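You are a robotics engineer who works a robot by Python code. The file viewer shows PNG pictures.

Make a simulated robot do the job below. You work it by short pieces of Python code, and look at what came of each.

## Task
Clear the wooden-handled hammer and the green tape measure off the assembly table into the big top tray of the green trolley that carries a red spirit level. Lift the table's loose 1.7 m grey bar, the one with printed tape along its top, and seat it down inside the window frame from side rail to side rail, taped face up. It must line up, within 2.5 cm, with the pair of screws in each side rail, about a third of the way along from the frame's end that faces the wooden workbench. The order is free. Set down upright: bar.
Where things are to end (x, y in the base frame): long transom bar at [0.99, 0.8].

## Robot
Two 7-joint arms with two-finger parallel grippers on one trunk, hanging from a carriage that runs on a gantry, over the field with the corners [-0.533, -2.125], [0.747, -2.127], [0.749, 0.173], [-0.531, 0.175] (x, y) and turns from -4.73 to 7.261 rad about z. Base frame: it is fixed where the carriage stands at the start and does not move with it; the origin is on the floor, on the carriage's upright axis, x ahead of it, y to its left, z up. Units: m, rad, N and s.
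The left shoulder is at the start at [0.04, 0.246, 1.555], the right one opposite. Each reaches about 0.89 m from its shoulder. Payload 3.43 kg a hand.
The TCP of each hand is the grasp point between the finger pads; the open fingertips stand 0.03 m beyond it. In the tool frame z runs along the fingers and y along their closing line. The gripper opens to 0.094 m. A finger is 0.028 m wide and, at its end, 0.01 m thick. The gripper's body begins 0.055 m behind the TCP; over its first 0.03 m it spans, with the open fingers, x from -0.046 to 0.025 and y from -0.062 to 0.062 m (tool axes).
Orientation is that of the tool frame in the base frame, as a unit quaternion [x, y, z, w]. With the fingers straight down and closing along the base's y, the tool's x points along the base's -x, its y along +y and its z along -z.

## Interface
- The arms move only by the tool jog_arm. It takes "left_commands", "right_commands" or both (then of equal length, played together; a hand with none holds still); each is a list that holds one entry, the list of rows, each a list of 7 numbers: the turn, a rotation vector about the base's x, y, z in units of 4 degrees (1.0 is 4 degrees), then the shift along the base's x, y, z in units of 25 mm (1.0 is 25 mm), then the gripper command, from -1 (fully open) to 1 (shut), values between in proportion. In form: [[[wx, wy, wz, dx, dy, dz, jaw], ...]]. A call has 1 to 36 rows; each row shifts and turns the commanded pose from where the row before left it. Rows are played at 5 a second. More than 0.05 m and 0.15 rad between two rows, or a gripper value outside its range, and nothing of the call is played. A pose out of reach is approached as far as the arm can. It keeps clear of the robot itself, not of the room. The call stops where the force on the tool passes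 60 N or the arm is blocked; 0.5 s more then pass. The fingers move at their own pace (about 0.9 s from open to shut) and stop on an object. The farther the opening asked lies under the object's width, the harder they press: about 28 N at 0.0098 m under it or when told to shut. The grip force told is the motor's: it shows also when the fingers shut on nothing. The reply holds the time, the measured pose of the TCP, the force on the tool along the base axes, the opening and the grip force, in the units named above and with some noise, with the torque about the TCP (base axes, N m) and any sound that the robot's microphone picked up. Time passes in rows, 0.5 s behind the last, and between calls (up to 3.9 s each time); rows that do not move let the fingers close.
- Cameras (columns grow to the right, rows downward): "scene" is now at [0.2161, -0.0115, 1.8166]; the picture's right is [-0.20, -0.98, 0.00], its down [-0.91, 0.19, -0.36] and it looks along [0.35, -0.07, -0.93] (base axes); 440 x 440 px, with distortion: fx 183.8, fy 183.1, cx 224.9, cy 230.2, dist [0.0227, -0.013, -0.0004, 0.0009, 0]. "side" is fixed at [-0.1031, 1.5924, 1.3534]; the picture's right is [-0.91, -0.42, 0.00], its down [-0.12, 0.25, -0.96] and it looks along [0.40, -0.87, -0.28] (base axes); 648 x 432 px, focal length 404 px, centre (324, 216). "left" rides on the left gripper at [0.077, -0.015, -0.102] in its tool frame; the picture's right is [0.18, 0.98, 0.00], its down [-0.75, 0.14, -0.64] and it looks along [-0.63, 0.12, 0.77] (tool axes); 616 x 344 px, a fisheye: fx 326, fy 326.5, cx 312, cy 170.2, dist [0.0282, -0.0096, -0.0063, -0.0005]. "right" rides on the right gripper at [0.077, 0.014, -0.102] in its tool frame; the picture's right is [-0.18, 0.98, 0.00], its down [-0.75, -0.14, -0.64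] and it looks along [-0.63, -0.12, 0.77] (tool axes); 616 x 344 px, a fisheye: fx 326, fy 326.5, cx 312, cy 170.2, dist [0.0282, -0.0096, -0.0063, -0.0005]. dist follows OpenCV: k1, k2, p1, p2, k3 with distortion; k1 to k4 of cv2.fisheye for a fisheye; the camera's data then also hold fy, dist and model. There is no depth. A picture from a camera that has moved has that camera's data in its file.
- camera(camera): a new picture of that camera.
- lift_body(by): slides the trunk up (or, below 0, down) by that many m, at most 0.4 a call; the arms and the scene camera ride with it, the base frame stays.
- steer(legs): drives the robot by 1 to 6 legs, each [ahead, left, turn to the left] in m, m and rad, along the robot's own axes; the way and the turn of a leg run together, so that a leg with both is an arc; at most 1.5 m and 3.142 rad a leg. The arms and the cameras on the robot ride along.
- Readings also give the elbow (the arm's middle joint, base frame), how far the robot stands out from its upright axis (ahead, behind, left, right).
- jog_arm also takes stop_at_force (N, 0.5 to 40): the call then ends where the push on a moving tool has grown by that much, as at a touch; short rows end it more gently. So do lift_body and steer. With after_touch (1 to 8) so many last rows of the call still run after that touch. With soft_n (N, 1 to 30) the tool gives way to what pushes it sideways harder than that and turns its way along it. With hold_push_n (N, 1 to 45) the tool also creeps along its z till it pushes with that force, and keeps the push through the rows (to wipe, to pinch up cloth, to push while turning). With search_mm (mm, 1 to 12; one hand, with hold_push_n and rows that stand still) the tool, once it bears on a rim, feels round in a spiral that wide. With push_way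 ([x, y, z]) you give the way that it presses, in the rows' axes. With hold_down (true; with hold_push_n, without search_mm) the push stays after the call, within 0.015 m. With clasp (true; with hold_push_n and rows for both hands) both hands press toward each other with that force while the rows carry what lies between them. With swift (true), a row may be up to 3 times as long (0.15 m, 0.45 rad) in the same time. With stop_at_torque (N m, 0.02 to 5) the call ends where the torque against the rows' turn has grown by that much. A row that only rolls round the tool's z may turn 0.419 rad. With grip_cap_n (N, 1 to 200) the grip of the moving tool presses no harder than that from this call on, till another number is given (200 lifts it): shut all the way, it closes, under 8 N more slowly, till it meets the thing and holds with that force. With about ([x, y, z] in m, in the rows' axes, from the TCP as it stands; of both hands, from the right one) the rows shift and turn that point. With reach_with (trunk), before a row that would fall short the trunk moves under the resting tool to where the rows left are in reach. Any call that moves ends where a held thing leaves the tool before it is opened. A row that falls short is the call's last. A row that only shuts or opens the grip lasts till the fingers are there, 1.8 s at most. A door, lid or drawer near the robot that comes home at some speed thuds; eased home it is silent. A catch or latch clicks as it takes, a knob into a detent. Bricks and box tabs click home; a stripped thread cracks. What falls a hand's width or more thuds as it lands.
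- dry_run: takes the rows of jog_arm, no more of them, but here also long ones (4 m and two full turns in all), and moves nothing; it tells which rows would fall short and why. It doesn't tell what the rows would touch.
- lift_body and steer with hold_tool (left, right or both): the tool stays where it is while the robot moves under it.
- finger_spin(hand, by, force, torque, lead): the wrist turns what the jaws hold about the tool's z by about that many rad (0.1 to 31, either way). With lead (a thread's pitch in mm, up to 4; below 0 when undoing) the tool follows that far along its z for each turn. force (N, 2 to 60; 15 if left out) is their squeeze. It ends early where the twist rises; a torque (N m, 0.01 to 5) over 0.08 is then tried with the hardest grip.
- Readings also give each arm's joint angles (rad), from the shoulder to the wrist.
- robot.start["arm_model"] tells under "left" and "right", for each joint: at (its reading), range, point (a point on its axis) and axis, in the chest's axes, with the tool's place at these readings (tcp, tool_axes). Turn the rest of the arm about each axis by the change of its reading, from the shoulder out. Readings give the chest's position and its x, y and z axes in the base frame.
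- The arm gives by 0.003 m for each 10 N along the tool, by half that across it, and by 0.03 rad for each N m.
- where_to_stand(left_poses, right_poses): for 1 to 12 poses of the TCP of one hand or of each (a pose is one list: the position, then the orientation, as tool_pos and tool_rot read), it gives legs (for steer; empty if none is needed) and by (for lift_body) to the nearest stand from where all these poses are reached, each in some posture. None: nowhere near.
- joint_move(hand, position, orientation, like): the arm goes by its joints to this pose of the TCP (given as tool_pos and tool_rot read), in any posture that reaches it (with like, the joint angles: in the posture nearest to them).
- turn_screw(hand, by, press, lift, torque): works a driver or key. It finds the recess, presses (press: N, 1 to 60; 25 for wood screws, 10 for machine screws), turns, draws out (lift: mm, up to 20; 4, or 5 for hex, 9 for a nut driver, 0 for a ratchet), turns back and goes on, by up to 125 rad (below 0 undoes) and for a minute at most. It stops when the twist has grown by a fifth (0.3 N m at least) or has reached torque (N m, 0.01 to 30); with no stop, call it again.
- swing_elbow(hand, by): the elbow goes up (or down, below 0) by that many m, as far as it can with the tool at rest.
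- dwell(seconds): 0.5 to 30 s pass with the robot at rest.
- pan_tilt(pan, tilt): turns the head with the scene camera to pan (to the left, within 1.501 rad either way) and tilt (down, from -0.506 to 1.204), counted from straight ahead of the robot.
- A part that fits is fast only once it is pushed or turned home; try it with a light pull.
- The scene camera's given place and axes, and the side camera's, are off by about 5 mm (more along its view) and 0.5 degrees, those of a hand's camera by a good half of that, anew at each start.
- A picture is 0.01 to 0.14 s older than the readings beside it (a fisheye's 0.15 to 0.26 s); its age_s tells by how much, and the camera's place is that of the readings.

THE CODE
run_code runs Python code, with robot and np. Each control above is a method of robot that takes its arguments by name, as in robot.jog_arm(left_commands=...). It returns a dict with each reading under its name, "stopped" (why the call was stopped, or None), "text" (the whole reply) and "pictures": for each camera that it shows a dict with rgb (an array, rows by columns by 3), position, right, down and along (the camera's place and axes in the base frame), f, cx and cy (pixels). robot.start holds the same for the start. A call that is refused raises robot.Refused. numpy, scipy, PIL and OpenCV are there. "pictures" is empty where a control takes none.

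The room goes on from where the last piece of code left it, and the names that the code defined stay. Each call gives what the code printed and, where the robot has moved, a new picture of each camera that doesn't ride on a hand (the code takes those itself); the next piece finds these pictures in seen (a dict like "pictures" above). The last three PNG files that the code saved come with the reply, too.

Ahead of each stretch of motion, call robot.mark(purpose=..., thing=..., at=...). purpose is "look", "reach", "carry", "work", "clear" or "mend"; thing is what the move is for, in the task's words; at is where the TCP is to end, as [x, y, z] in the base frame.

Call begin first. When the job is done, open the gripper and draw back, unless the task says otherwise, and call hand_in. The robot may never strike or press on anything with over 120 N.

Request:
begin()

```text
The code runs in /workdir/runs/start0.
t: 0.0
left_tool_pos: [0.3674, 0.3885, 1.1963]
left_tool_rot: [0.0, 1.0, 0.0, 0.0]
left_ft_force: [0.1, 1.1, -0.2]
left_ft_torque: [0.06, 0.01, 0.0]
left_grip_width: 0.0939
left_grip_force: 0.0
left_joint angles: [1.018, 1.295, -1.229, 2.033, -1.459, -0.215, 2.272]
left_elbow: [0.1499, 0.5645, 1.4985]
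right_tool_pos: [0.3885, 0.0504, 1.1606]
right_tool_rot: [0.0, 1.0, 0.0, 0.001]
right_ft_force: [0.0, 0.3, 0.2]
right_ft_torque: [-0.02, -0.01, 0.01]
right_grip_width: 0.0942
right_grip_force: 0.0
right_joint angles: [0.215, -0.14, -0.733, 1.73, 0.105, -1.983, 0.648]
right_elbow: [0.1316, -0.1794, 1.2347]
trunk travel left (down, up): [-0.708, 0.073]
robot x, y, heading: [0.0001, 0.0008, -0.005]
stands out: [0.443, 0.094, 0.639, 0.311]
chest position: [-0.0006, 0.0011, 1.554]
chest axes: [[1.0, 0.0, 0.0], [0.0, 1.0, 0.0], [0.0, 0.0, 1.0]]
head pan, tilt: [-0.202, 1.201]
at 0 s; pictures: scene, side
```

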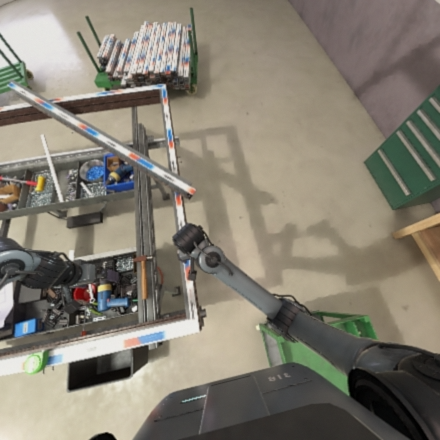

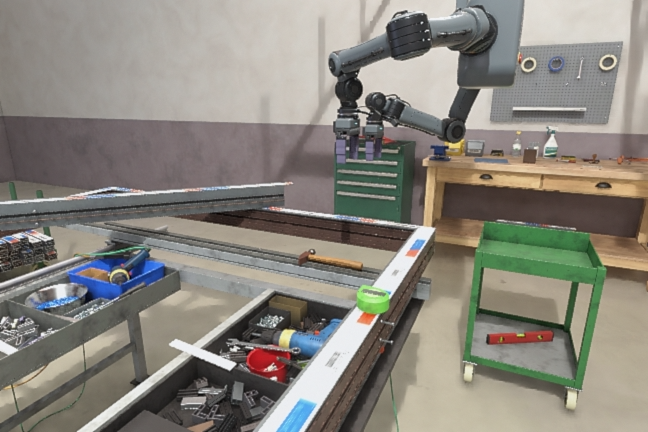

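```python
import json, cv2
from PIL import Image
print(robot.start.keys())
for k,v in robot.start.items():
    if k not in('pictures','text'): print(k, v)
for c,p in robot.start['pictures'].items():
    print(c,{k:v for k,v in p.items() if k!='rgb'})
def save(rgb,name,s=2,crop=None):
    im=rgb
    if crop: im=rgb[crop[1]:crop[3],crop[0]:crop[2]]
    im=cv2.resize(im,None,fx=s,fy=s,interpolation=cv2.INTER_CUBIC)
    Image.fromarray(im).save(name)
save(robot.start['pictures']['scene']['rgb'],'scene.png',3)
save(robot.start['pictures']['side']['rgb'],'side.png',2.5)
```

```text
dict_keys(['stopped', 'text', 't', 'left_tool_pos', 'left_tool_rot', 'left_ft_force', 'left_ft_torque', 'left_grip_width', 'left_grip_force', 'left_joint angles', 'left_elbow', 'right_tool_pos', 'right_tool_rot', 'right_ft_force', 'right_ft_torque', 'right_grip_width', 'right_grip_force', 'right_joint angles', 'right_elbow', 'trunk travel left (down, up)', 'robot x, y, heading', 'stands out', 'chest position', 'chest axes', 'head pan, tilt', 'pictures', 'arm_model'])
stopped None
t 0.0
left_tool_pos [0.3674, 0.3885, 1.1963]
left_tool_rot [0.0, 1.0, 0.0, 0.0]
left_ft_force [0.1, 1.1, -0.2]
left_ft_torque [0.06, 0.01, 0.0]
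left_grip_width 0.0939
left_grip_force 0.0
left_joint angles [1.018, 1.295, -1.229, 2.033, -1.459, -0.215, 2.272]
left_elbow [0.1499, 0.5645, 1.4985]
right_tool_pos [0.3885, 0.0504, 1.1606]
right_tool_rot [0.0, 1.0, 0.0, 0.001]
right_ft_force [0.0, 0.3, 0.2]
right_ft_torque [-0.02, -0.01, 0.01]
right_grip_width 0.0942
right_grip_force 0.0
right_joint angles [0.215, -0.14, -0.733, 1.73, 0.105, -1.983, 0.648]
right_elbow [0.1316, -0.1794, 1.2347]
trunk travel left (down, up) [-0.708, 0.073]
robot x, y, heading [0.0001, 0.0008, -0.005]
stands out [0.443, 0.094, 0.639, 0.311]
chest position [-0.0006, 0.0011, 1.554]
chest axes [[1.0, 0.0, 0.0], [0.0, 1.0, 0.0], [0.0, 0.0, 1.0]]
head pan, tilt [-0.202, 1.201]
arm_model {'left': {'at': [1.017, 1.29556, -1.22958, 2.03348, -1.45997, -0.21537, 2.2719], 'range': [[-1.15192, 2.96706], [-0.40143, 2.56563], [-2.56563, 2.56563], [0.03491, 2.51327], [-1.46608, 1.46608], [-2.00713, 2.00713], [-3.00197, 3.00197]], 'point': [[0.04, 0.1732, 0.0], [0.04, 0.2462, 0.0], [0.0635, 0.344, -0.0145], [0.148, 0.5642, -0.0544], [0.3784, 0.4011, -0.0918], [0.3676, 0.3883, -0.1681], [0.3676, 0.3883, -0.2231]], 'axis': [[0.0, -1.0, 0.0], [0.5259, 0.0, 0.8505], [-0.2312, -0.9623, 0.143], [-0.2217, -0.091, -0.9709], [-0.6298, -0.7468, 0.2138], [-0.7644, 0.6447, 0.0002], [0.0001, -0.0001, 1.0]], 'slides': [False, False, False, False, False, False, False], 'tcp': [0.3676, 0.3884, -0.3581], 'tool_axes': [[-1.0, -0.0005, 0.0001], [-0.0005, 1.0, 0.0001], [-0.0001, 0.0001, -1.0]]}, 'right': {'at': [0.21433, -0.13893, -0.73234, 1.73014, 0.10402, -1.98357, 0.64664], 'range': [[-1.15192, 2.96706], [-0.40143, 2.56563], [-2.56563, 2.56563], [0.03491, 2.51327], [-1.46608, 1.46608], [-2.00713, 2.00713], [-3.00197, 3.00197]], 'point': [[0.04, -0.1732, 0.0], [0.04, -0.2462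, 0.0], [0.0614, -0.2321, -0.0983], [0.1335, -0.1786, -0.3201], [0.3316, 0.0078, -0.2358], [0.3887, 0.051, -0.2045], [0.3887, 0.051, -0.2595]], 'axis': [[0.0, -1.0, 0.0], [-0.9771, 0.0, -0.2126], [0.2106, 0.1384, -0.9677], [0.6752, -0.7365, 0.0416], [0.3201, 0.2417, -0.916], [0.6026, -0.7981, 0.0], [0.0, 0.0, -1.0]], 'slides': [False, False, False, False, False, False, False], 'tcp': [0.3887, 0.051, -0.3945], 'tool_axes': [[-1.0, 0.0, 0.0], [0.0, 1.0, 0.0], [0.0, 0.0, -1.0]]}}
scene {'position': array([ 0.2161, -0.0115,  1.8166]), 'right': array([-0.2012, -0.9795,  0.    ]), 'down': array([-0.913 ,  0.1876, -0.3624]), 'along': array([ 0.3549, -0.0729, -0.932 ]), 'f': 183.8, 'cx': 224.9, 'cy': 230.2, 'fy': 183.1, 'dist': array([ 0.0227, -0.013 , -0.0004,  0.0009,  0.    ]), 'model': 'radial', 'age_s': 0.081}
right {'position': array([0.3117, 0.0653, 1.2608]), 'right': array([1.837e-01, 9.830e-01, 2.000e-04]), 'down': array([ 0.7536, -0.1409,  0.642 ]), 'along': array([ 0.6311, -0.1177, -0.7667]), 'f': 326.0, 'cx': 312.0, 'cy': 170.2, 'fy': 326.5, 'dist': array([ 0.0282, -0.0096, -0.0063, -0.0005]), 'model': 'fisheye', 'age_s': 0.245}
left {'position': array([0.2904, 0.3736, 1.2977]), 'right': array([-1.854e-01,  9.826e-01, -5.000e-04]), 'down': array([0.7532, 0.1425, 0.6421]), 'along': array([ 0.6311,  0.1186, -0.7666]), 'f': 326.0, 'cx': 312.0, 'cy': 170.2, 'fy': 326.5, 'dist': array([ 0.0282, -0.0096, -0.0063, -0.0005]), 'model': 'fisheye', 'age_s': 0.175}
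side {'position': array([-0.1031,  1.5924,  1.3534]), 'right': array([-0.9078, -0.4195,  0.    ]), 'down': array([-0.1159,  0.2507, -0.9611]), 'along': array([ 0.4031, -0.8725, -0.2762]), 'f': 404.0, 'cx': 324.0, 'cy': 216.0, 'age_s': 0.081}
at 0 s; pictures: scene.png, side.png
```

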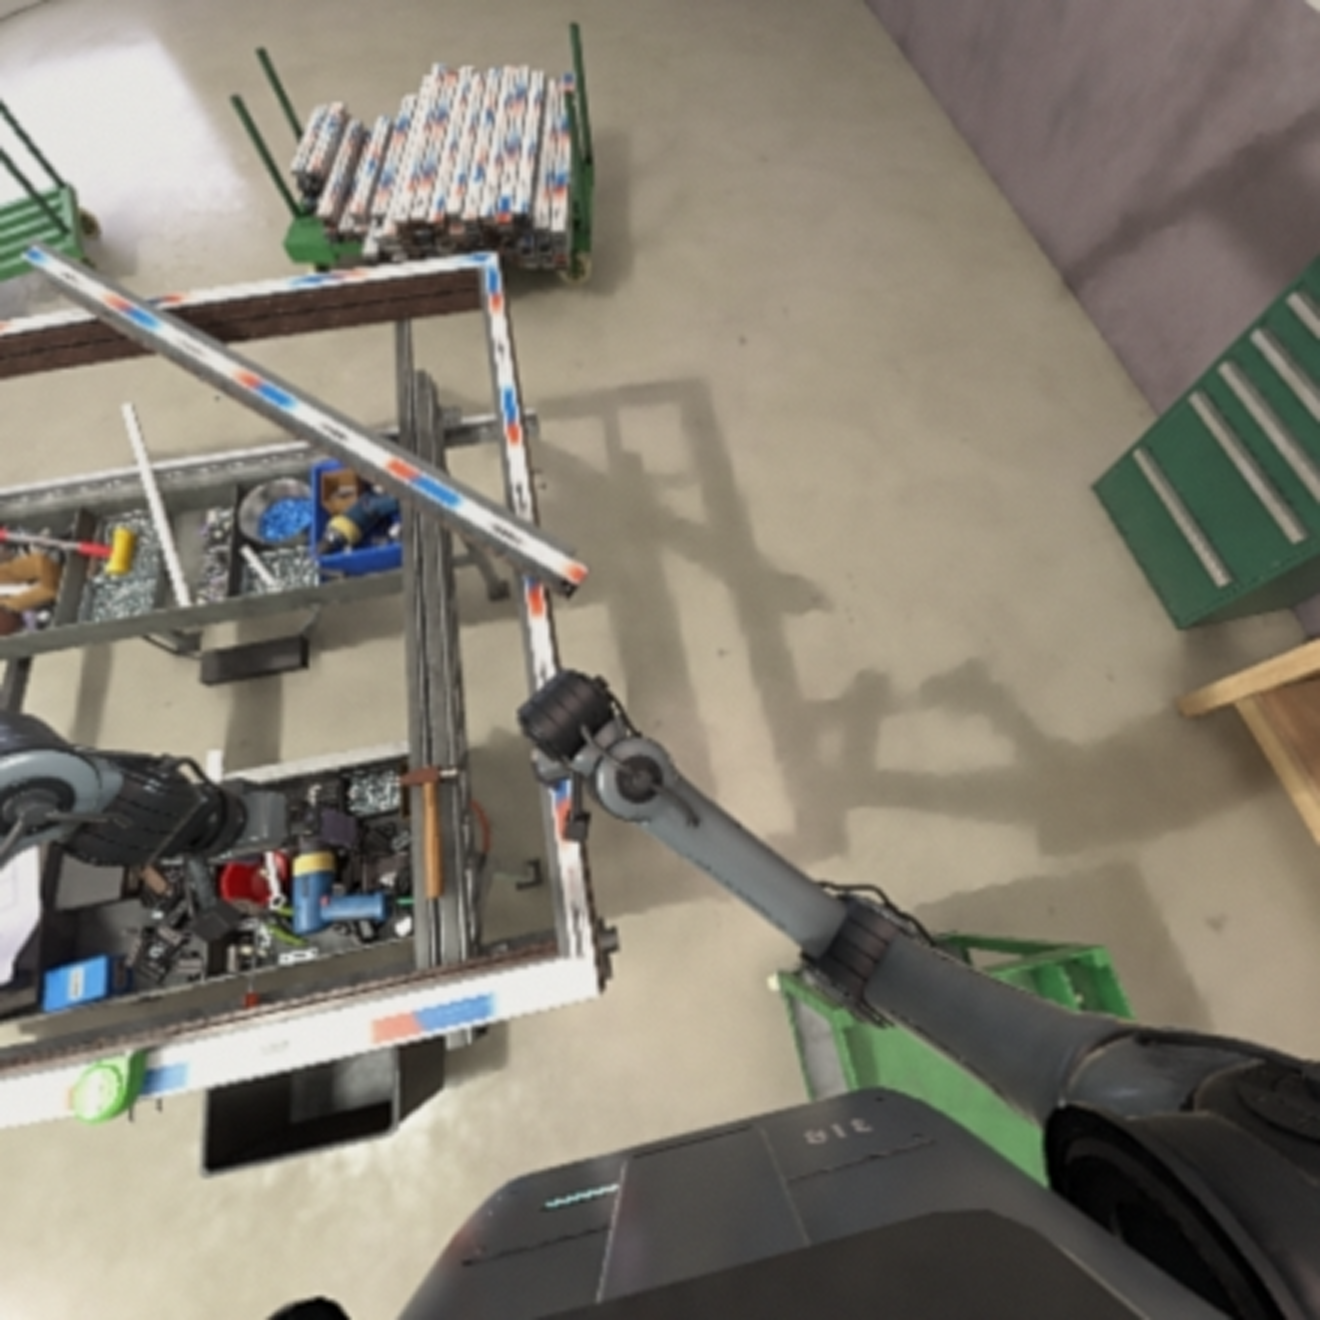

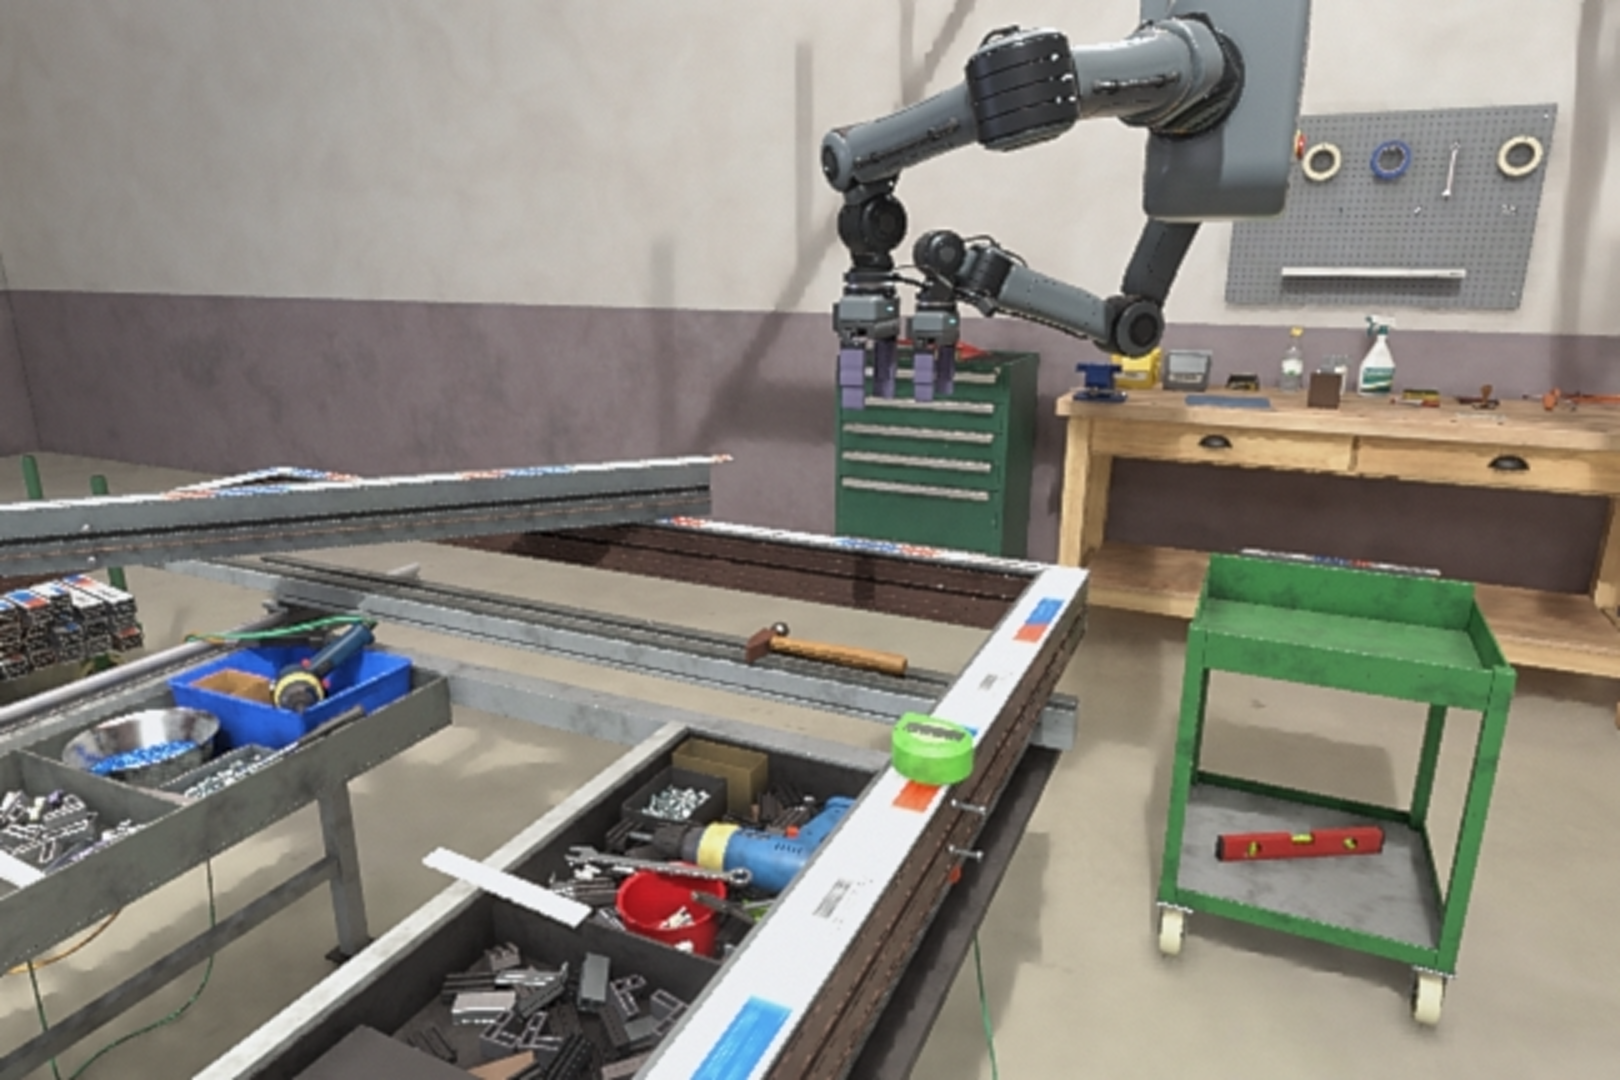

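```python
P0=robot.start['pictures']
save(P0['left']['rgb'],'l.png',2.5)
save(P0['right']['rgb'],'r.png',2.5)
save(P0['side']['rgb'],'sidec.png',6,(280,220,460,380))
```

```text
at 0 s; pictures: l.png, r.png, sidec.png
```

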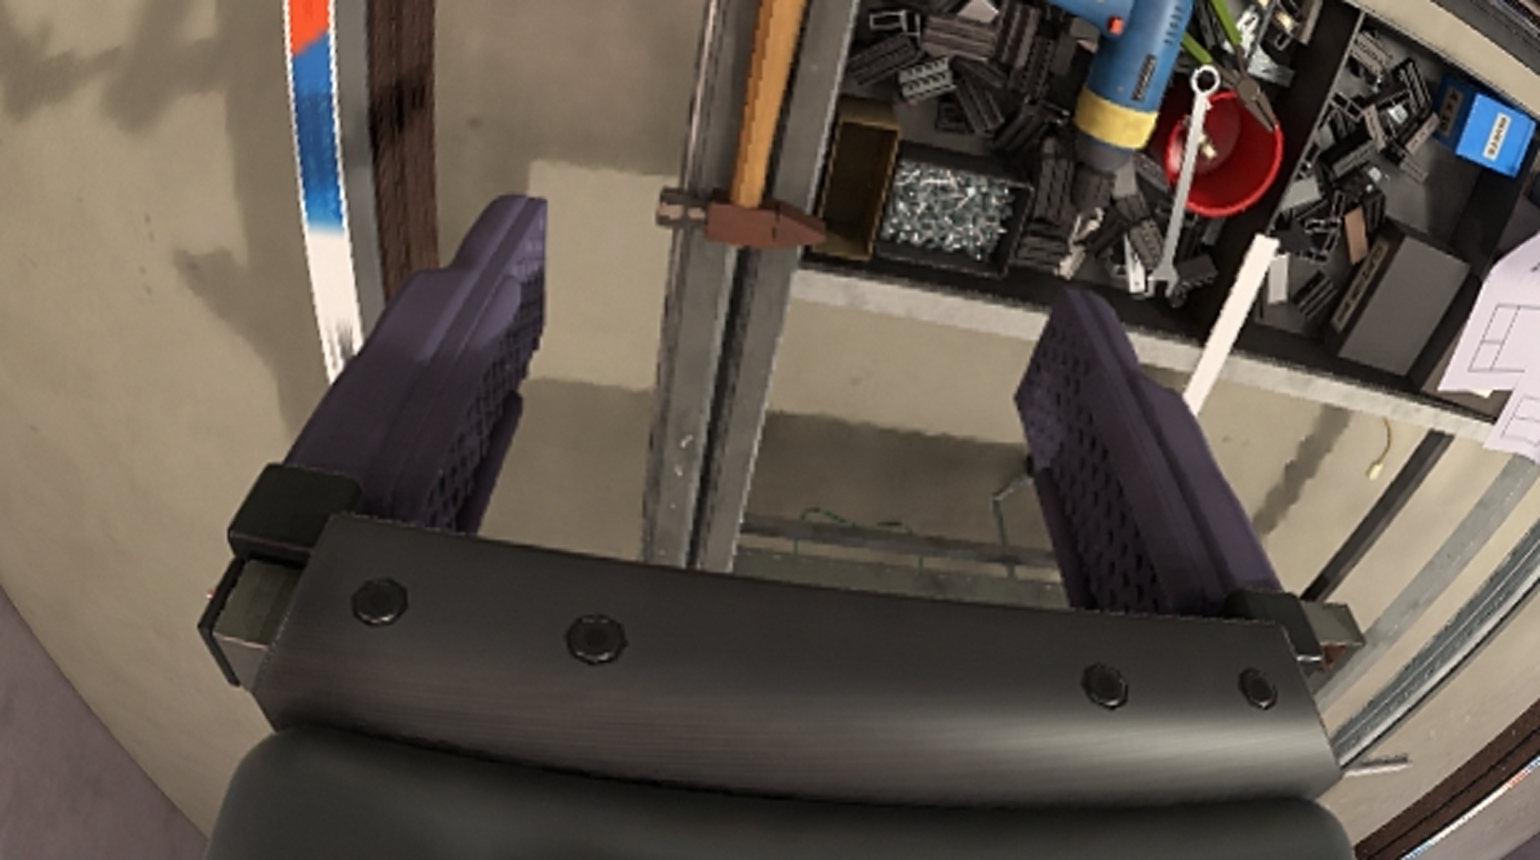

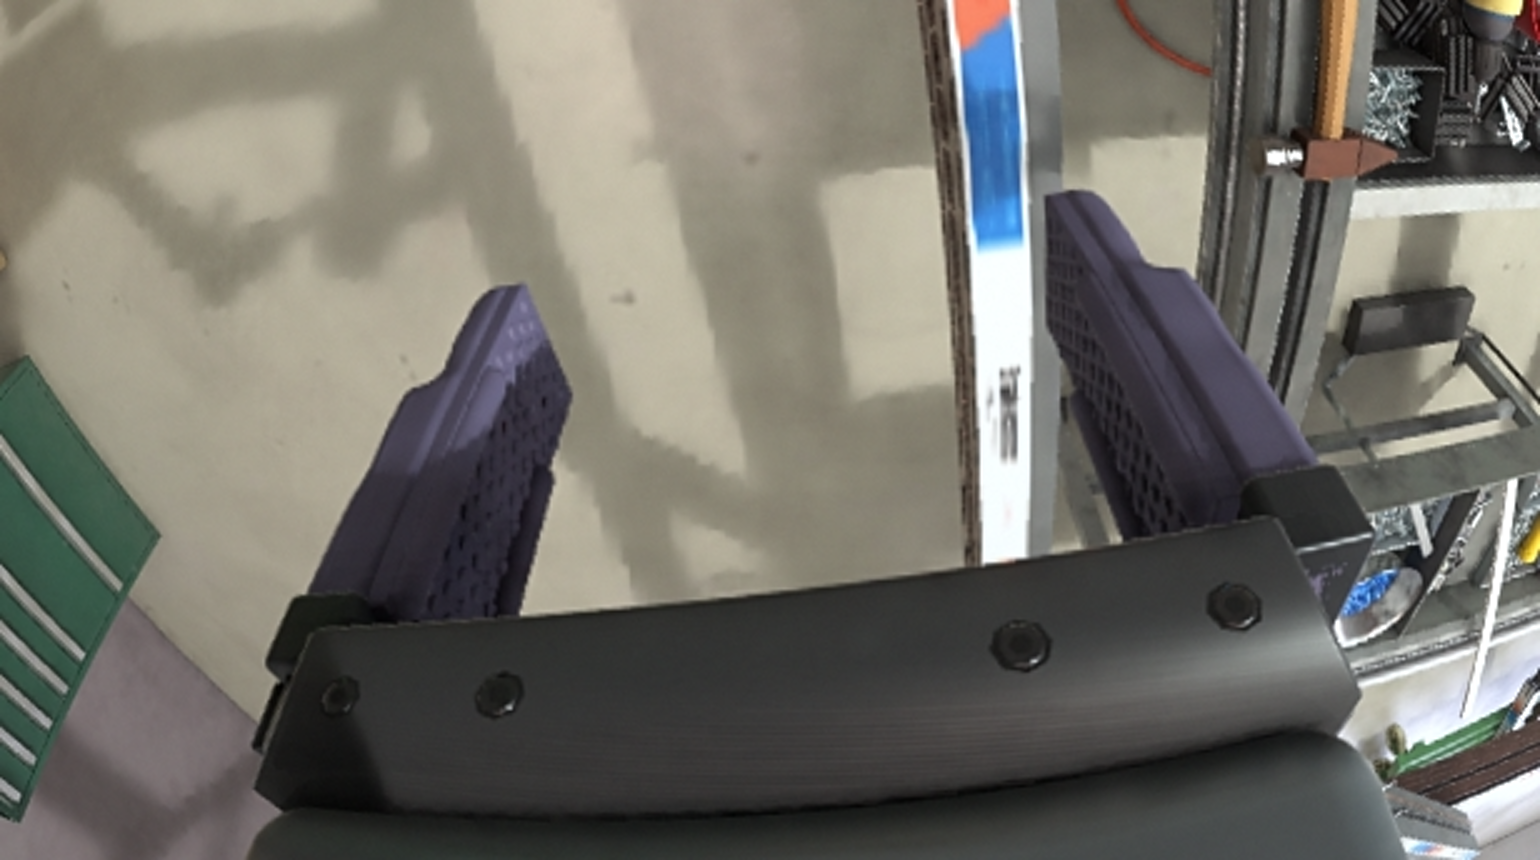

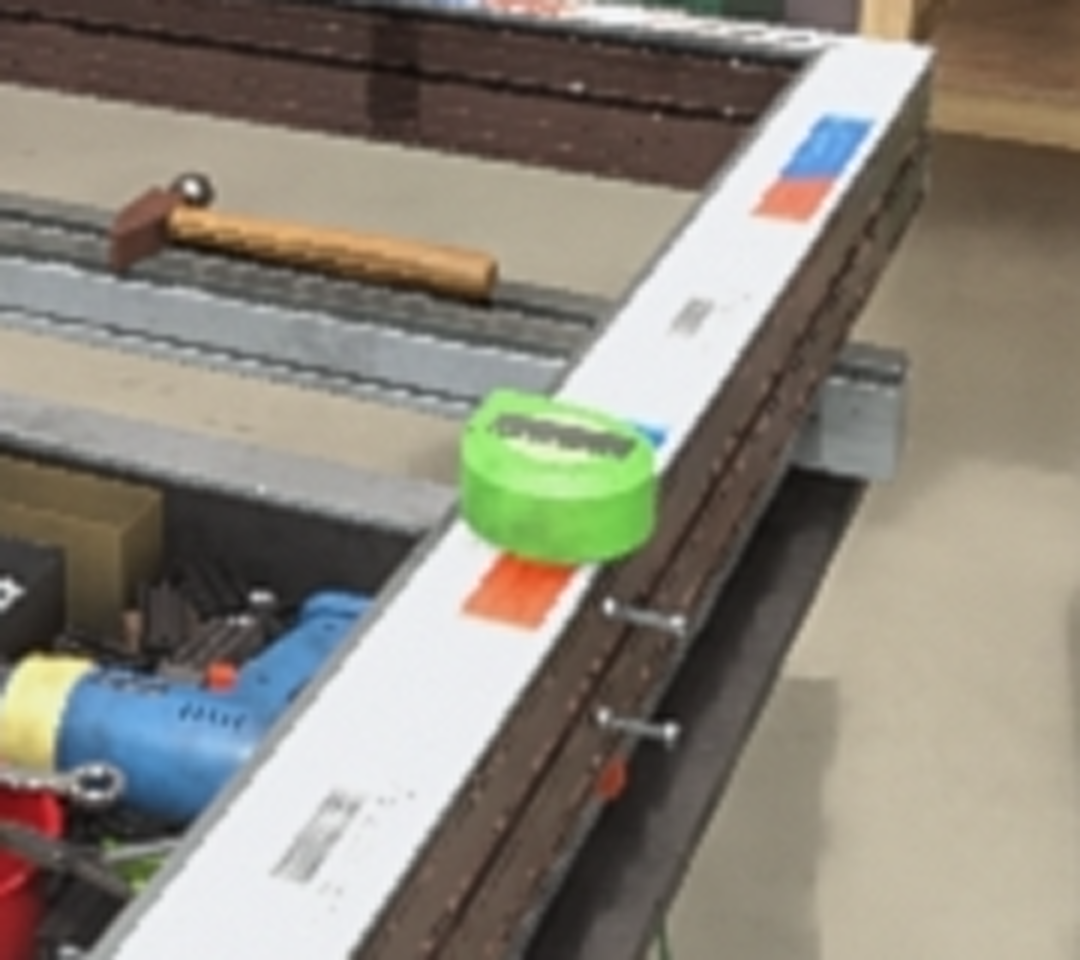

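```python
from scipy.spatial.transform import Rotation as Rot
def Kof(p): return np.array([[p['f'],0,p['cx']],[0,p.get('fy',p['f']),p['cy']],[0,0,1.]])
def Rof(p): return np.array([p['right'],p['down'],p['along']],float)
def ray(p,u,v):
    pt=np.array([[[u,v]]],float)
    if p.get('model')=='fisheye':
        x=(u-p['cx'])/p['f']; y=(v-p['cy'])/p['fy']; td=np.hypot(x,y); k=p['dist']; th=td
        for i in range(20):
            f=th*(1+k[0]*th**2+k[1]*th**4+k[2]*th**6+k[3]*th**8)-td
            df=1+3*k[0]*th**2+5*k[1]*th**4+7*k[2]*th**6+9*k[3]*th**8
            th-=f/df
        d=np.array([np.sin(th)*x/max(td,1e-9),np.sin(th)*y/max(td,1e-9),np.cos(th)])
    elif 'dist' in p:
        q=cv2.undistortPointsIter(pt,Kof(p),np.array(p['dist'],float),None,None,(3,100,1e-9))[0,0]; d=np.array([q[0],q[1],1])
    else:
        d=np.array([(u-p['cx'])/p['f'],(v-p['cy'])/p['f'],1])
    d=Rof(p).T@d
    return np.array(p['position'],float),d/np.linalg.norm(d)
def proj(p,X):
    X=np.atleast_2d(np.array(X,float)); c=(X-p['position'])@Rof(p).T
    if p.get('model')=='fisheye':
        r=np.hypot(c[:,0],c[:,1]); th=np.arctan2(r,c[:,2]); k=p['dist']
        td=th*(1+k[0]*th**2+k[1]*th**4+k[2]*th**6+k[3]*th**8)
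        return np.stack([p['cx']+p['f']*td*c[:,0]/np.maximum(r,1e-9),p['cy']+p['fy']*td*c[:,1]/np.maximum(r,1e-9)],1)
    d=np.array(p.get('dist',[0]*5),float)
    return cv2.projectPoints(c,np.zeros(3),np.zeros(3),Kof(p),d)[0][:,0]
def onz(p,u,v,z):
    o,d=ray(p,u,v); return o+d*(z-o[2])/d[2]
def onplane(p,u,v,ax,val):
    o,d=ray(p,u,v); return o+d*(val-o[ax])/d[ax]
def tri(*obs):
    A=np.zeros((3,3));b=np.zeros(3);rs=[]
    for p,u,v in obs:
        o,d=ray(p,u,v);M=np.eye(3)-np.outer(d,d);A+=M;b+=M@o;rs.append((o,M))
    X=np.linalg.solve(A,b)
    return X.round(4),[round(float(np.linalg.norm(M@(X-o))),4) for o,M in rs]
np.set_printoptions(precision=4,suppress=True)
S,D,L,R=P0['scene'],P0['side'],P0['left'],P0['right']
def px(x,y,s,crop=(0,0)): return (x+0.5)/s-0.5+crop[0],(y+0.5)/s-0.5+crop[1]
# frame near corner outer top
print('corner',tri((S,*px(598,988,3)),(D,*px(935,48,6,(280,220)))))
print('corner inner',tri((S,*px(565,960,3)),(D,*px(830,42,6,(280,220)))))
print('far corner',tri((S,*px(496,254,3)),(D,*px(275,468,2.5))))
print('bar near end top',tri((S,*px(584,574,3)),(D,*px(728,458,2.5))))
print('tape top',tri((S,*px(100,1092,3)),(D,*px(560,437,6,(280,220)))))
print('hammer butt',tri((S,*px(434,895,3)),(D,*px(492,275,6,(280,220)))))
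print('hammer head',tri((S,*px(428,775,3)),(D,*px(155,205,6,(280,220))),(L,*px(745,225,2.5)),(R,*px(1328,155,2.5))))
print('blue edge',tri((S,*px(492,1005,3)),(D,*px(845,118,6,(280,220)))))
print('red edge',tri((S,*px(373,1030,3)),(D,*px(782,217,6,(280,220)))))
```

```text
corner (array([0.1248, 0.1228, 0.8979]), [0.004, 0.004])
corner inner (array([0.1764, 0.1646, 0.9068]), [0.0006, 0.0006])
far corner (array([1.8505, 0.1275, 0.8958]), [0.0051, 0.0051])
bar near end top (array([0.7782, 0.0367, 0.9951]), [0.0011, 0.0011])
tape top (array([0.1433, 0.7913, 0.9345]), [0.0016, 0.0016])
hammer butt (array([0.3149, 0.3867, 0.8145]), [0.0011, 0.0011])
hammer head (array([0.5232, 0.3896, 0.8191]), [0.004, 0.0047, 0.0041, 0.0064])
blue edge (array([0.141 , 0.2779, 0.8988]), [0.0025, 0.0025])
red edge (array([0.1408, 0.446 , 0.8998]), [0.0009, 0.0009])
at 0 s; pictures: none, as the robot has not moved
```

```python
for z in (0.98,0.995): print('bar far',onz(S,*px(30,254,3),z),'near',onz(S,*px(584,574,3),z))
# trolley
print('wheel FL', onz(D,*px(1168,953,2.5),0),'FR',onz(D,*px(1426,1023,2.5),0))
print('tr corner near-left top',tri((S,*px(783,975,3)),(D,*px(1192,622,2.5))))
print('tr corner far-left top',tri((S,*px(1105,948,3)),(D,*px(1211,556,2.5))))
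save(S['rgb'],'a.png',8,(240,280,400,420))
save(D['rgb'],'b.png',5,(440,200,640,420))
save(D['rgb'],'c.png',6,(120,160,320,260))
```

```text
bar far [1.9482 1.2108 0.98  ] near [0.7873 0.0372 0.98  ]
bar far [1.9171 1.1888 0.995 ] near [0.7771 0.0363 0.995 ]
wheel FL [-0.0329 -0.2673  0.    ] FR [-0.481  -0.2641  0.    ]
tr corner near-left top (array([ 0.0266, -0.1783,  0.7265]), [0.0406, 0.0406])
tr corner far-left top (array([-0.0096, -0.7689,  0.6906]), [0.0015, 0.0015])
at 0 s; pictures: a.png, b.png, c.png
```

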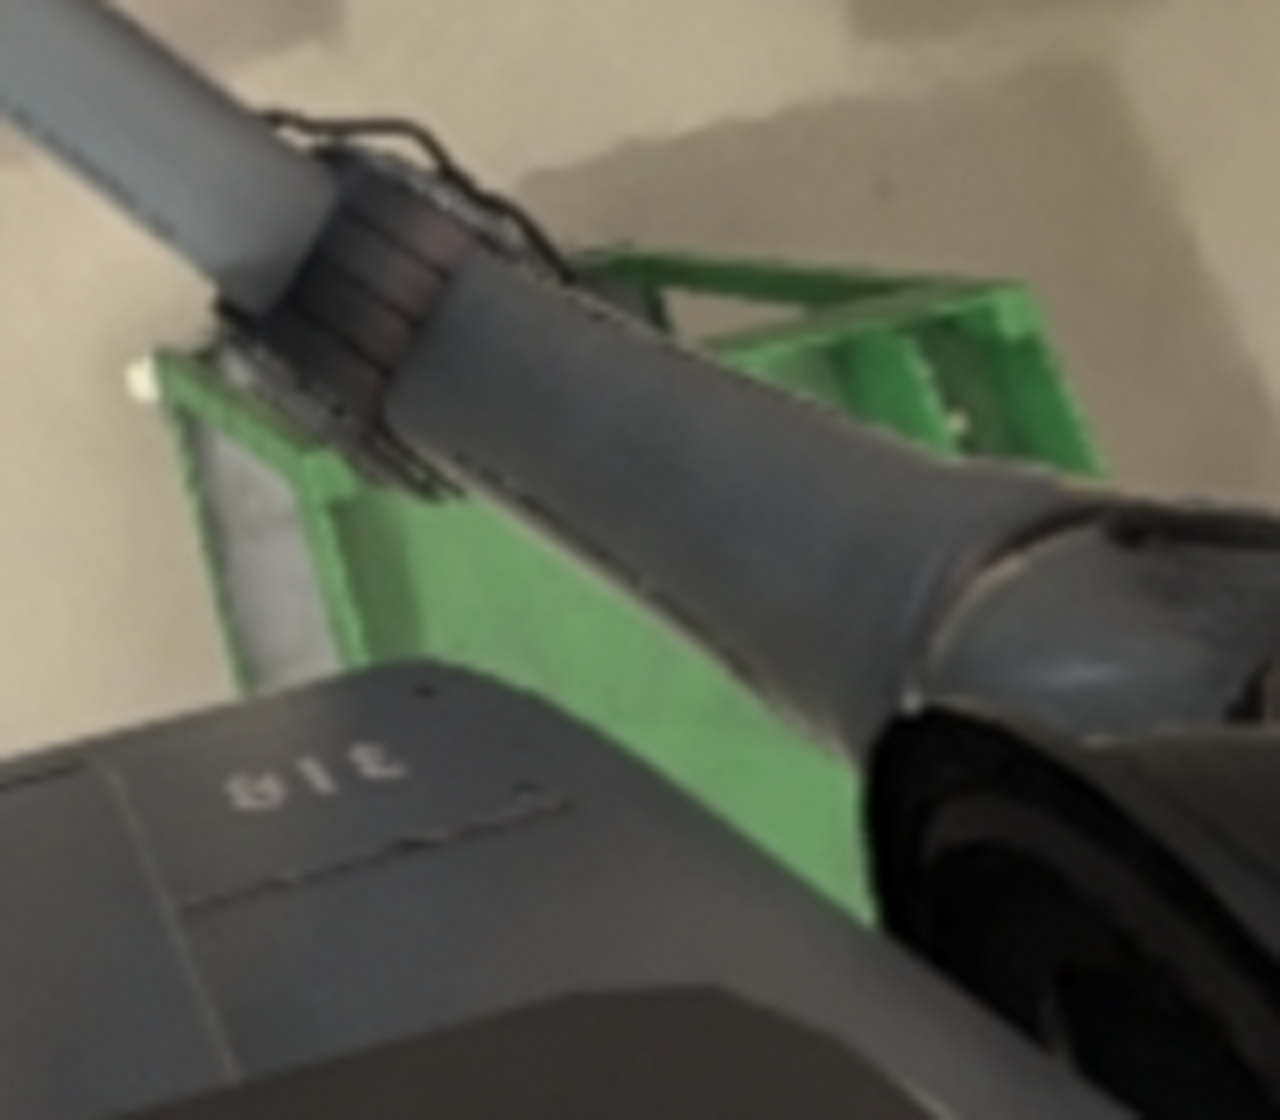

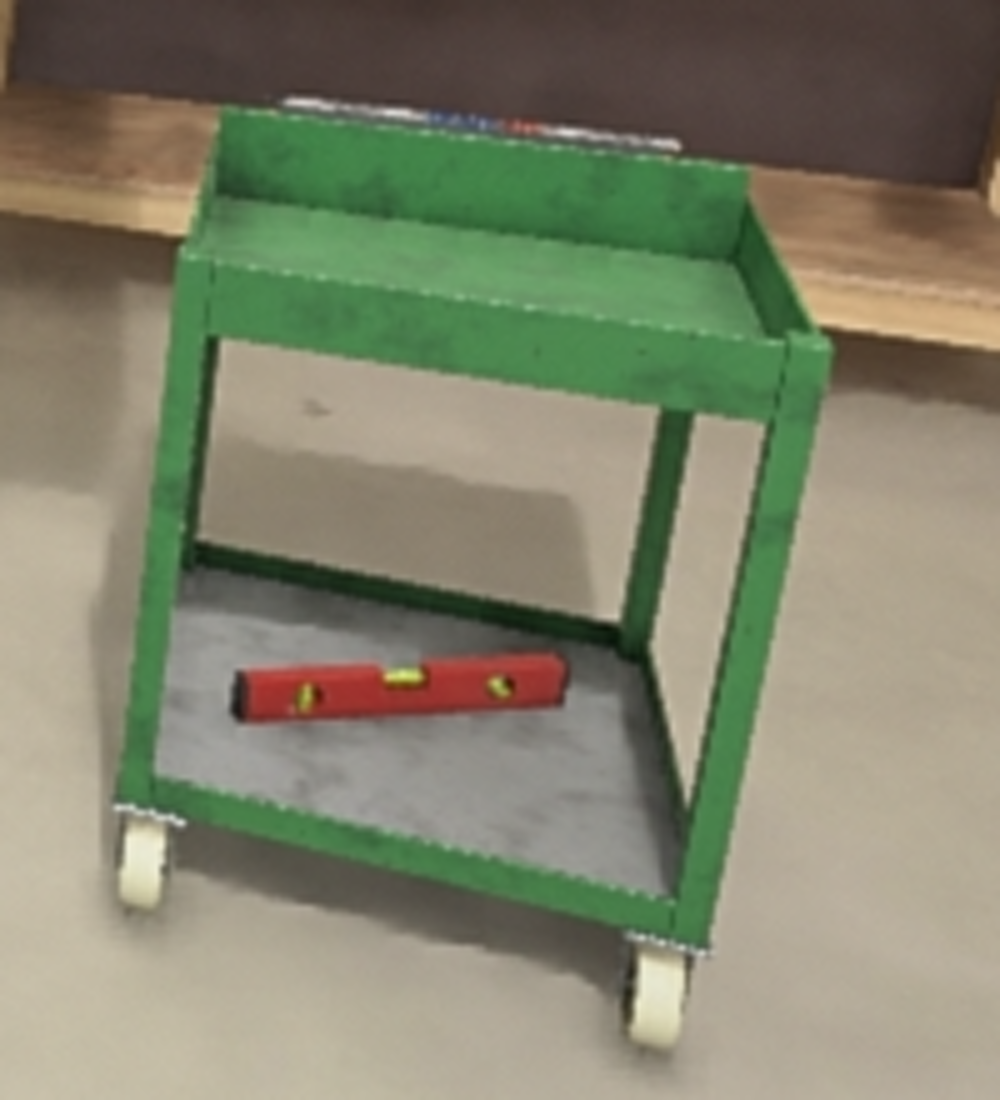

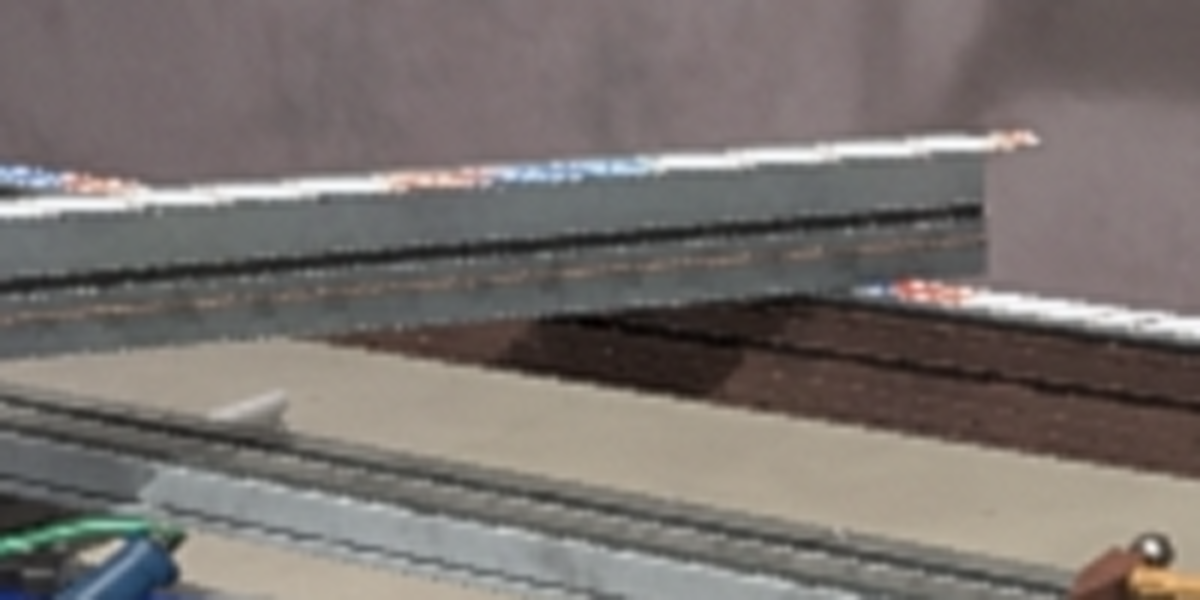

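```python
robot.mark(purpose='look',thing='window frame and tape measure',at=[0.367,0.389,1.196])
r=robot.pan_tilt(pan=0.75,tilt=0.95)
print(r['text'])
S1=robot.camera(camera='scene')['pictures']['scene']
save(S1['rgb'],'a.png',3)
```

```text
t: 1.6
left_tool_pos: [0.3674, 0.3884, 1.1963]
left_tool_rot: [0.0, 1.0, 0.0, 0.0]
left_ft_force: [-0.2, 1.0, -0.1]
left_ft_torque: [-0.01, 0.04, -0.02]
left_grip_width: 0.0939
left_grip_force: 0.0
left_joint angles: [1.018, 1.295, -1.229, 2.033, -1.459, -0.215, 2.272]
left_elbow: [0.1499, 0.5645, 1.4985]
right_tool_pos: [0.3885, 0.0503, 1.1606]
right_tool_rot: [0.0, 1.0, 0.0, 0.001]
right_ft_force: [0.0, -0.5, -0.1]
right_ft_torque: [0.03, 0.04, -0.01]
right_grip_width: 0.0942
right_grip_force: 0.0
right_joint angles: [0.215, -0.14, -0.733, 1.73, 0.105, -1.983, 0.648]
right_elbow: [0.1316, -0.1794, 1.2347]
trunk travel left (down, up): [-0.708, 0.073]
robot x, y, heading: [0.0001, 0.0008, -0.005]
stands out: [0.443, 0.094, 0.639, 0.311]
chest position: [-0.0006, 0.0011, 1.554]
chest axes: [[1.0, 0.0, 0.0], [0.0, 1.0, 0.0], [0.0, 0.0, 1.0]]
head pan, tilt: [0.75, 0.951]
at 2 s; pictures: scene, side, a.png
```

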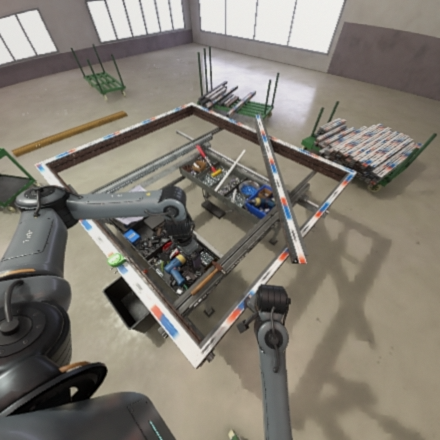

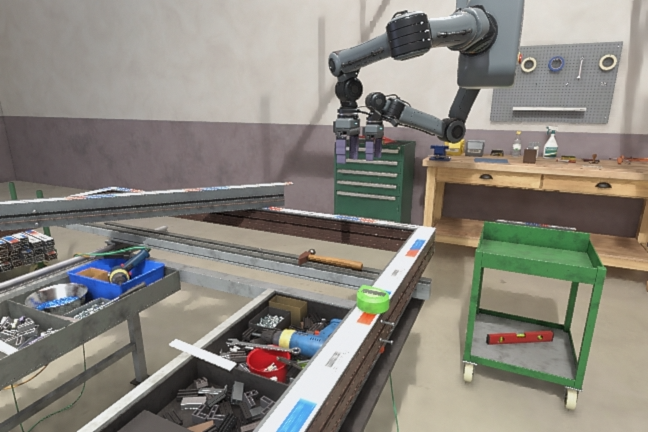

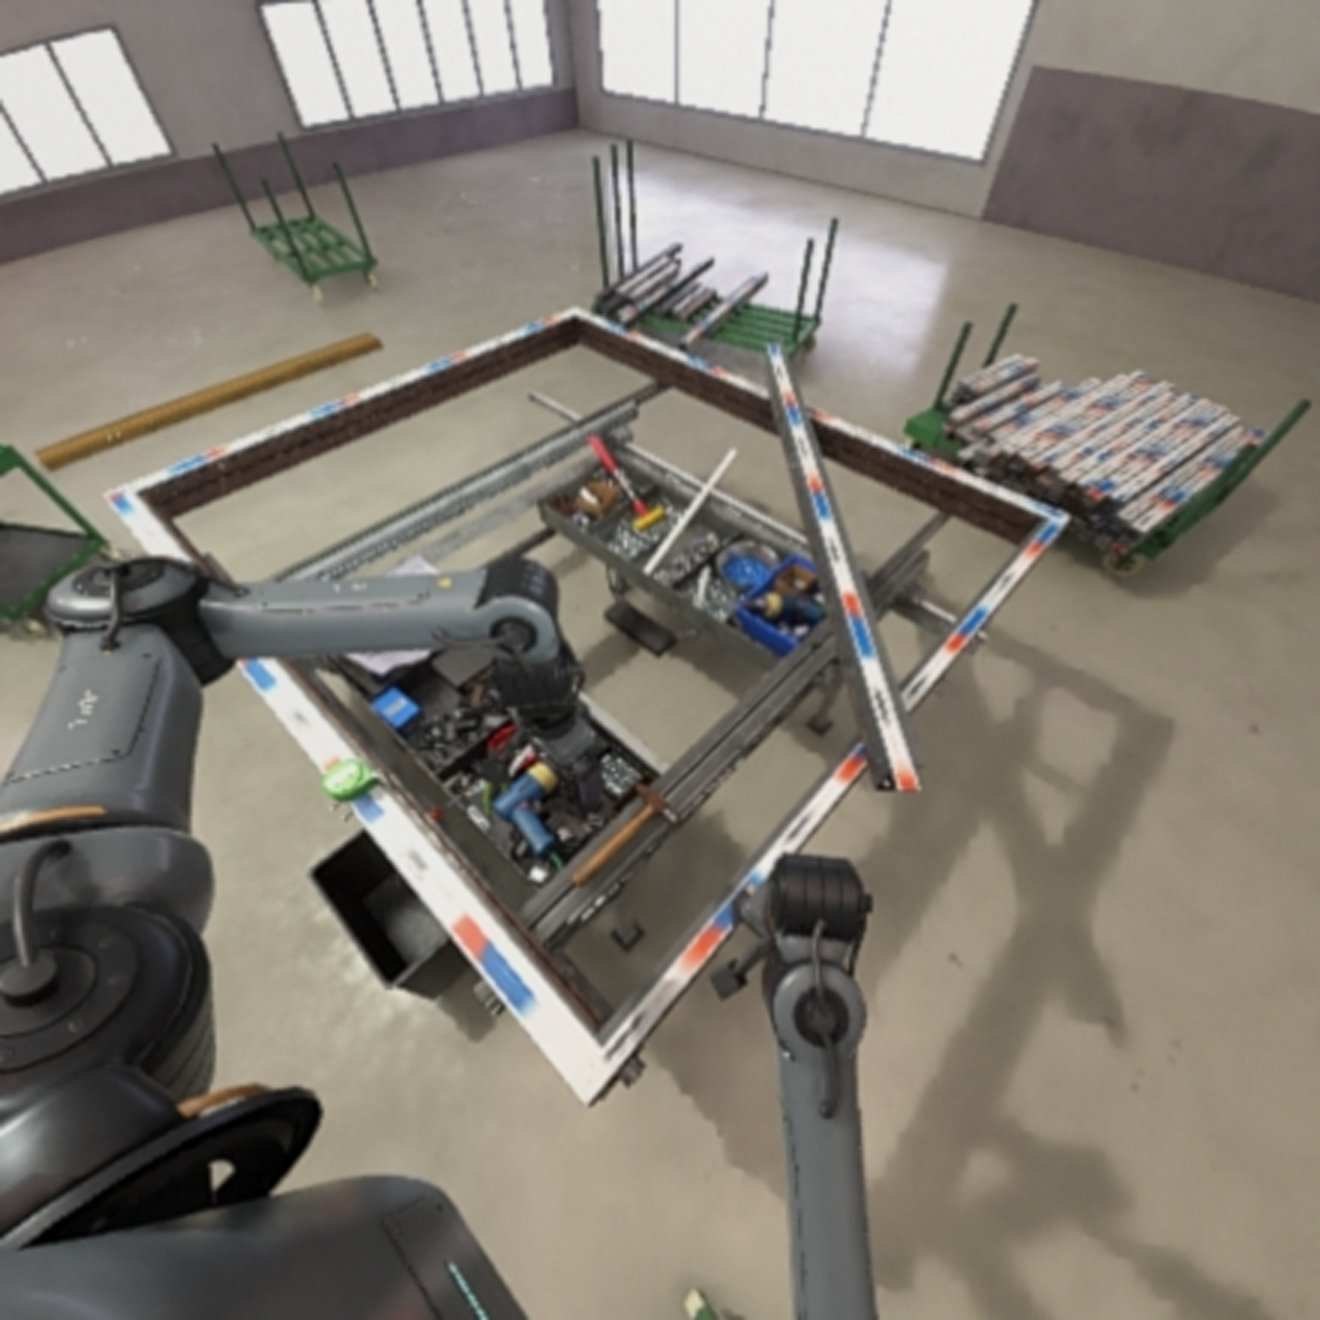

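```python
def plan(p,z,x0,x1,y0,y1,res,grid=0.1):
    # image: right = +x, up = +y
    xs=np.arange(x0,x1,res); ys=np.arange(y1,y0,-res)
    X,Y=np.meshgrid(xs,ys); pts=np.stack([X.ravel(),Y.ravel(),np.full(X.size,z)],1)
    uv=proj(p,pts).astype(np.float32)
    c=(pts-p['position'])@np.array(p['along']); 
    nrm=np.linalg.norm(pts-p['position'],axis=1)
    uv[c/nrm<(0.0 if p.get('model')=='fisheye' else 0.45)]=-10
    im=cv2.remap(p['rgb'],uv[:,0].reshape(X.shape),uv[:,1].reshape(X.shape),cv2.INTER_CUBIC)
    im=np.ascontiguousarray(im)
    if grid:
        ov=im.copy()
        for gx in np.arange(np.ceil(x0/grid)*grid,x1,grid):
            u=int(round((gx-x0)/res)); cv2.line(ov,(u,0),(u,im.shape[0]),(255,255,0),1)
        for gy in np.arange(np.ceil(y0/grid)*grid,y1,grid):
            v=int(round((y1-gy)/res)); cv2.line(ov,(0,v),(im.shape[1],v),(255,255,0),1)
        im=cv2.addWeighted(im,0.7,ov,0.3,0)
        for gx in np.arange(np.ceil(x0/grid)*grid,x1,grid):
            u=int(round((gx-x0)/res)); cv2.putText(im,'%.2f'%gx,(u+2,12),0,0.4,(255,0,255),1)
        for gy in np.arange(np.ceil(y0/grid)*grid,y1,grid):
            v=int(round((y1-gy)/res)); cv2.putText(im,'%.2f'%gy,(2,v-2),0,0.4,(255,0,255),1)
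    return im
def sv(im,n): Image.fromarray(im).save(n)
def avgpic(cam,n=4):
    ps=[robot.camera(camera=cam)['pictures'][cam] for i in range(n)]
    p=dict(ps[-1]); p['rgb']=np.mean([q['rgb'].astype(float) for q in ps],0).round().astype(np.uint8)
    for k in('position','right','down','along'): p[k]=np.mean([q[k] for q in ps],0)
    return p
S1=avgpic('scene'); D=avgpic('side')
print({k:v for k,v in S1.items() if k!='rgb'})
sv(plan(S1,0.90,-0.1,2.2,-0.1,2.4,0.002),'a.png')
sv(plan(S,0.90,-0.1,2.2,-0.1,1.5,0.002),'b.png')
sv(plan(D,0.90,-0.1,0.7,0.0,1.3,0.001),'c.png')
```

```text
{'position': array([0.2147, 0.0509, 1.8331]), 'right': array([ 0.6815, -0.7318,  0.    ]), 'down': array([-0.5957, -0.5547, -0.5809]), 'along': array([ 0.4252,  0.3959, -0.8139]), 'f': 183.8, 'cx': 224.9, 'cy': 230.2, 'fy': 183.1, 'dist': array([ 0.0227, -0.013 , -0.0004,  0.0009,  0.    ]), 'model': 'radial', 'age_s': 0.086}
at 2 s; pictures: a.png, b.png, c.png
```

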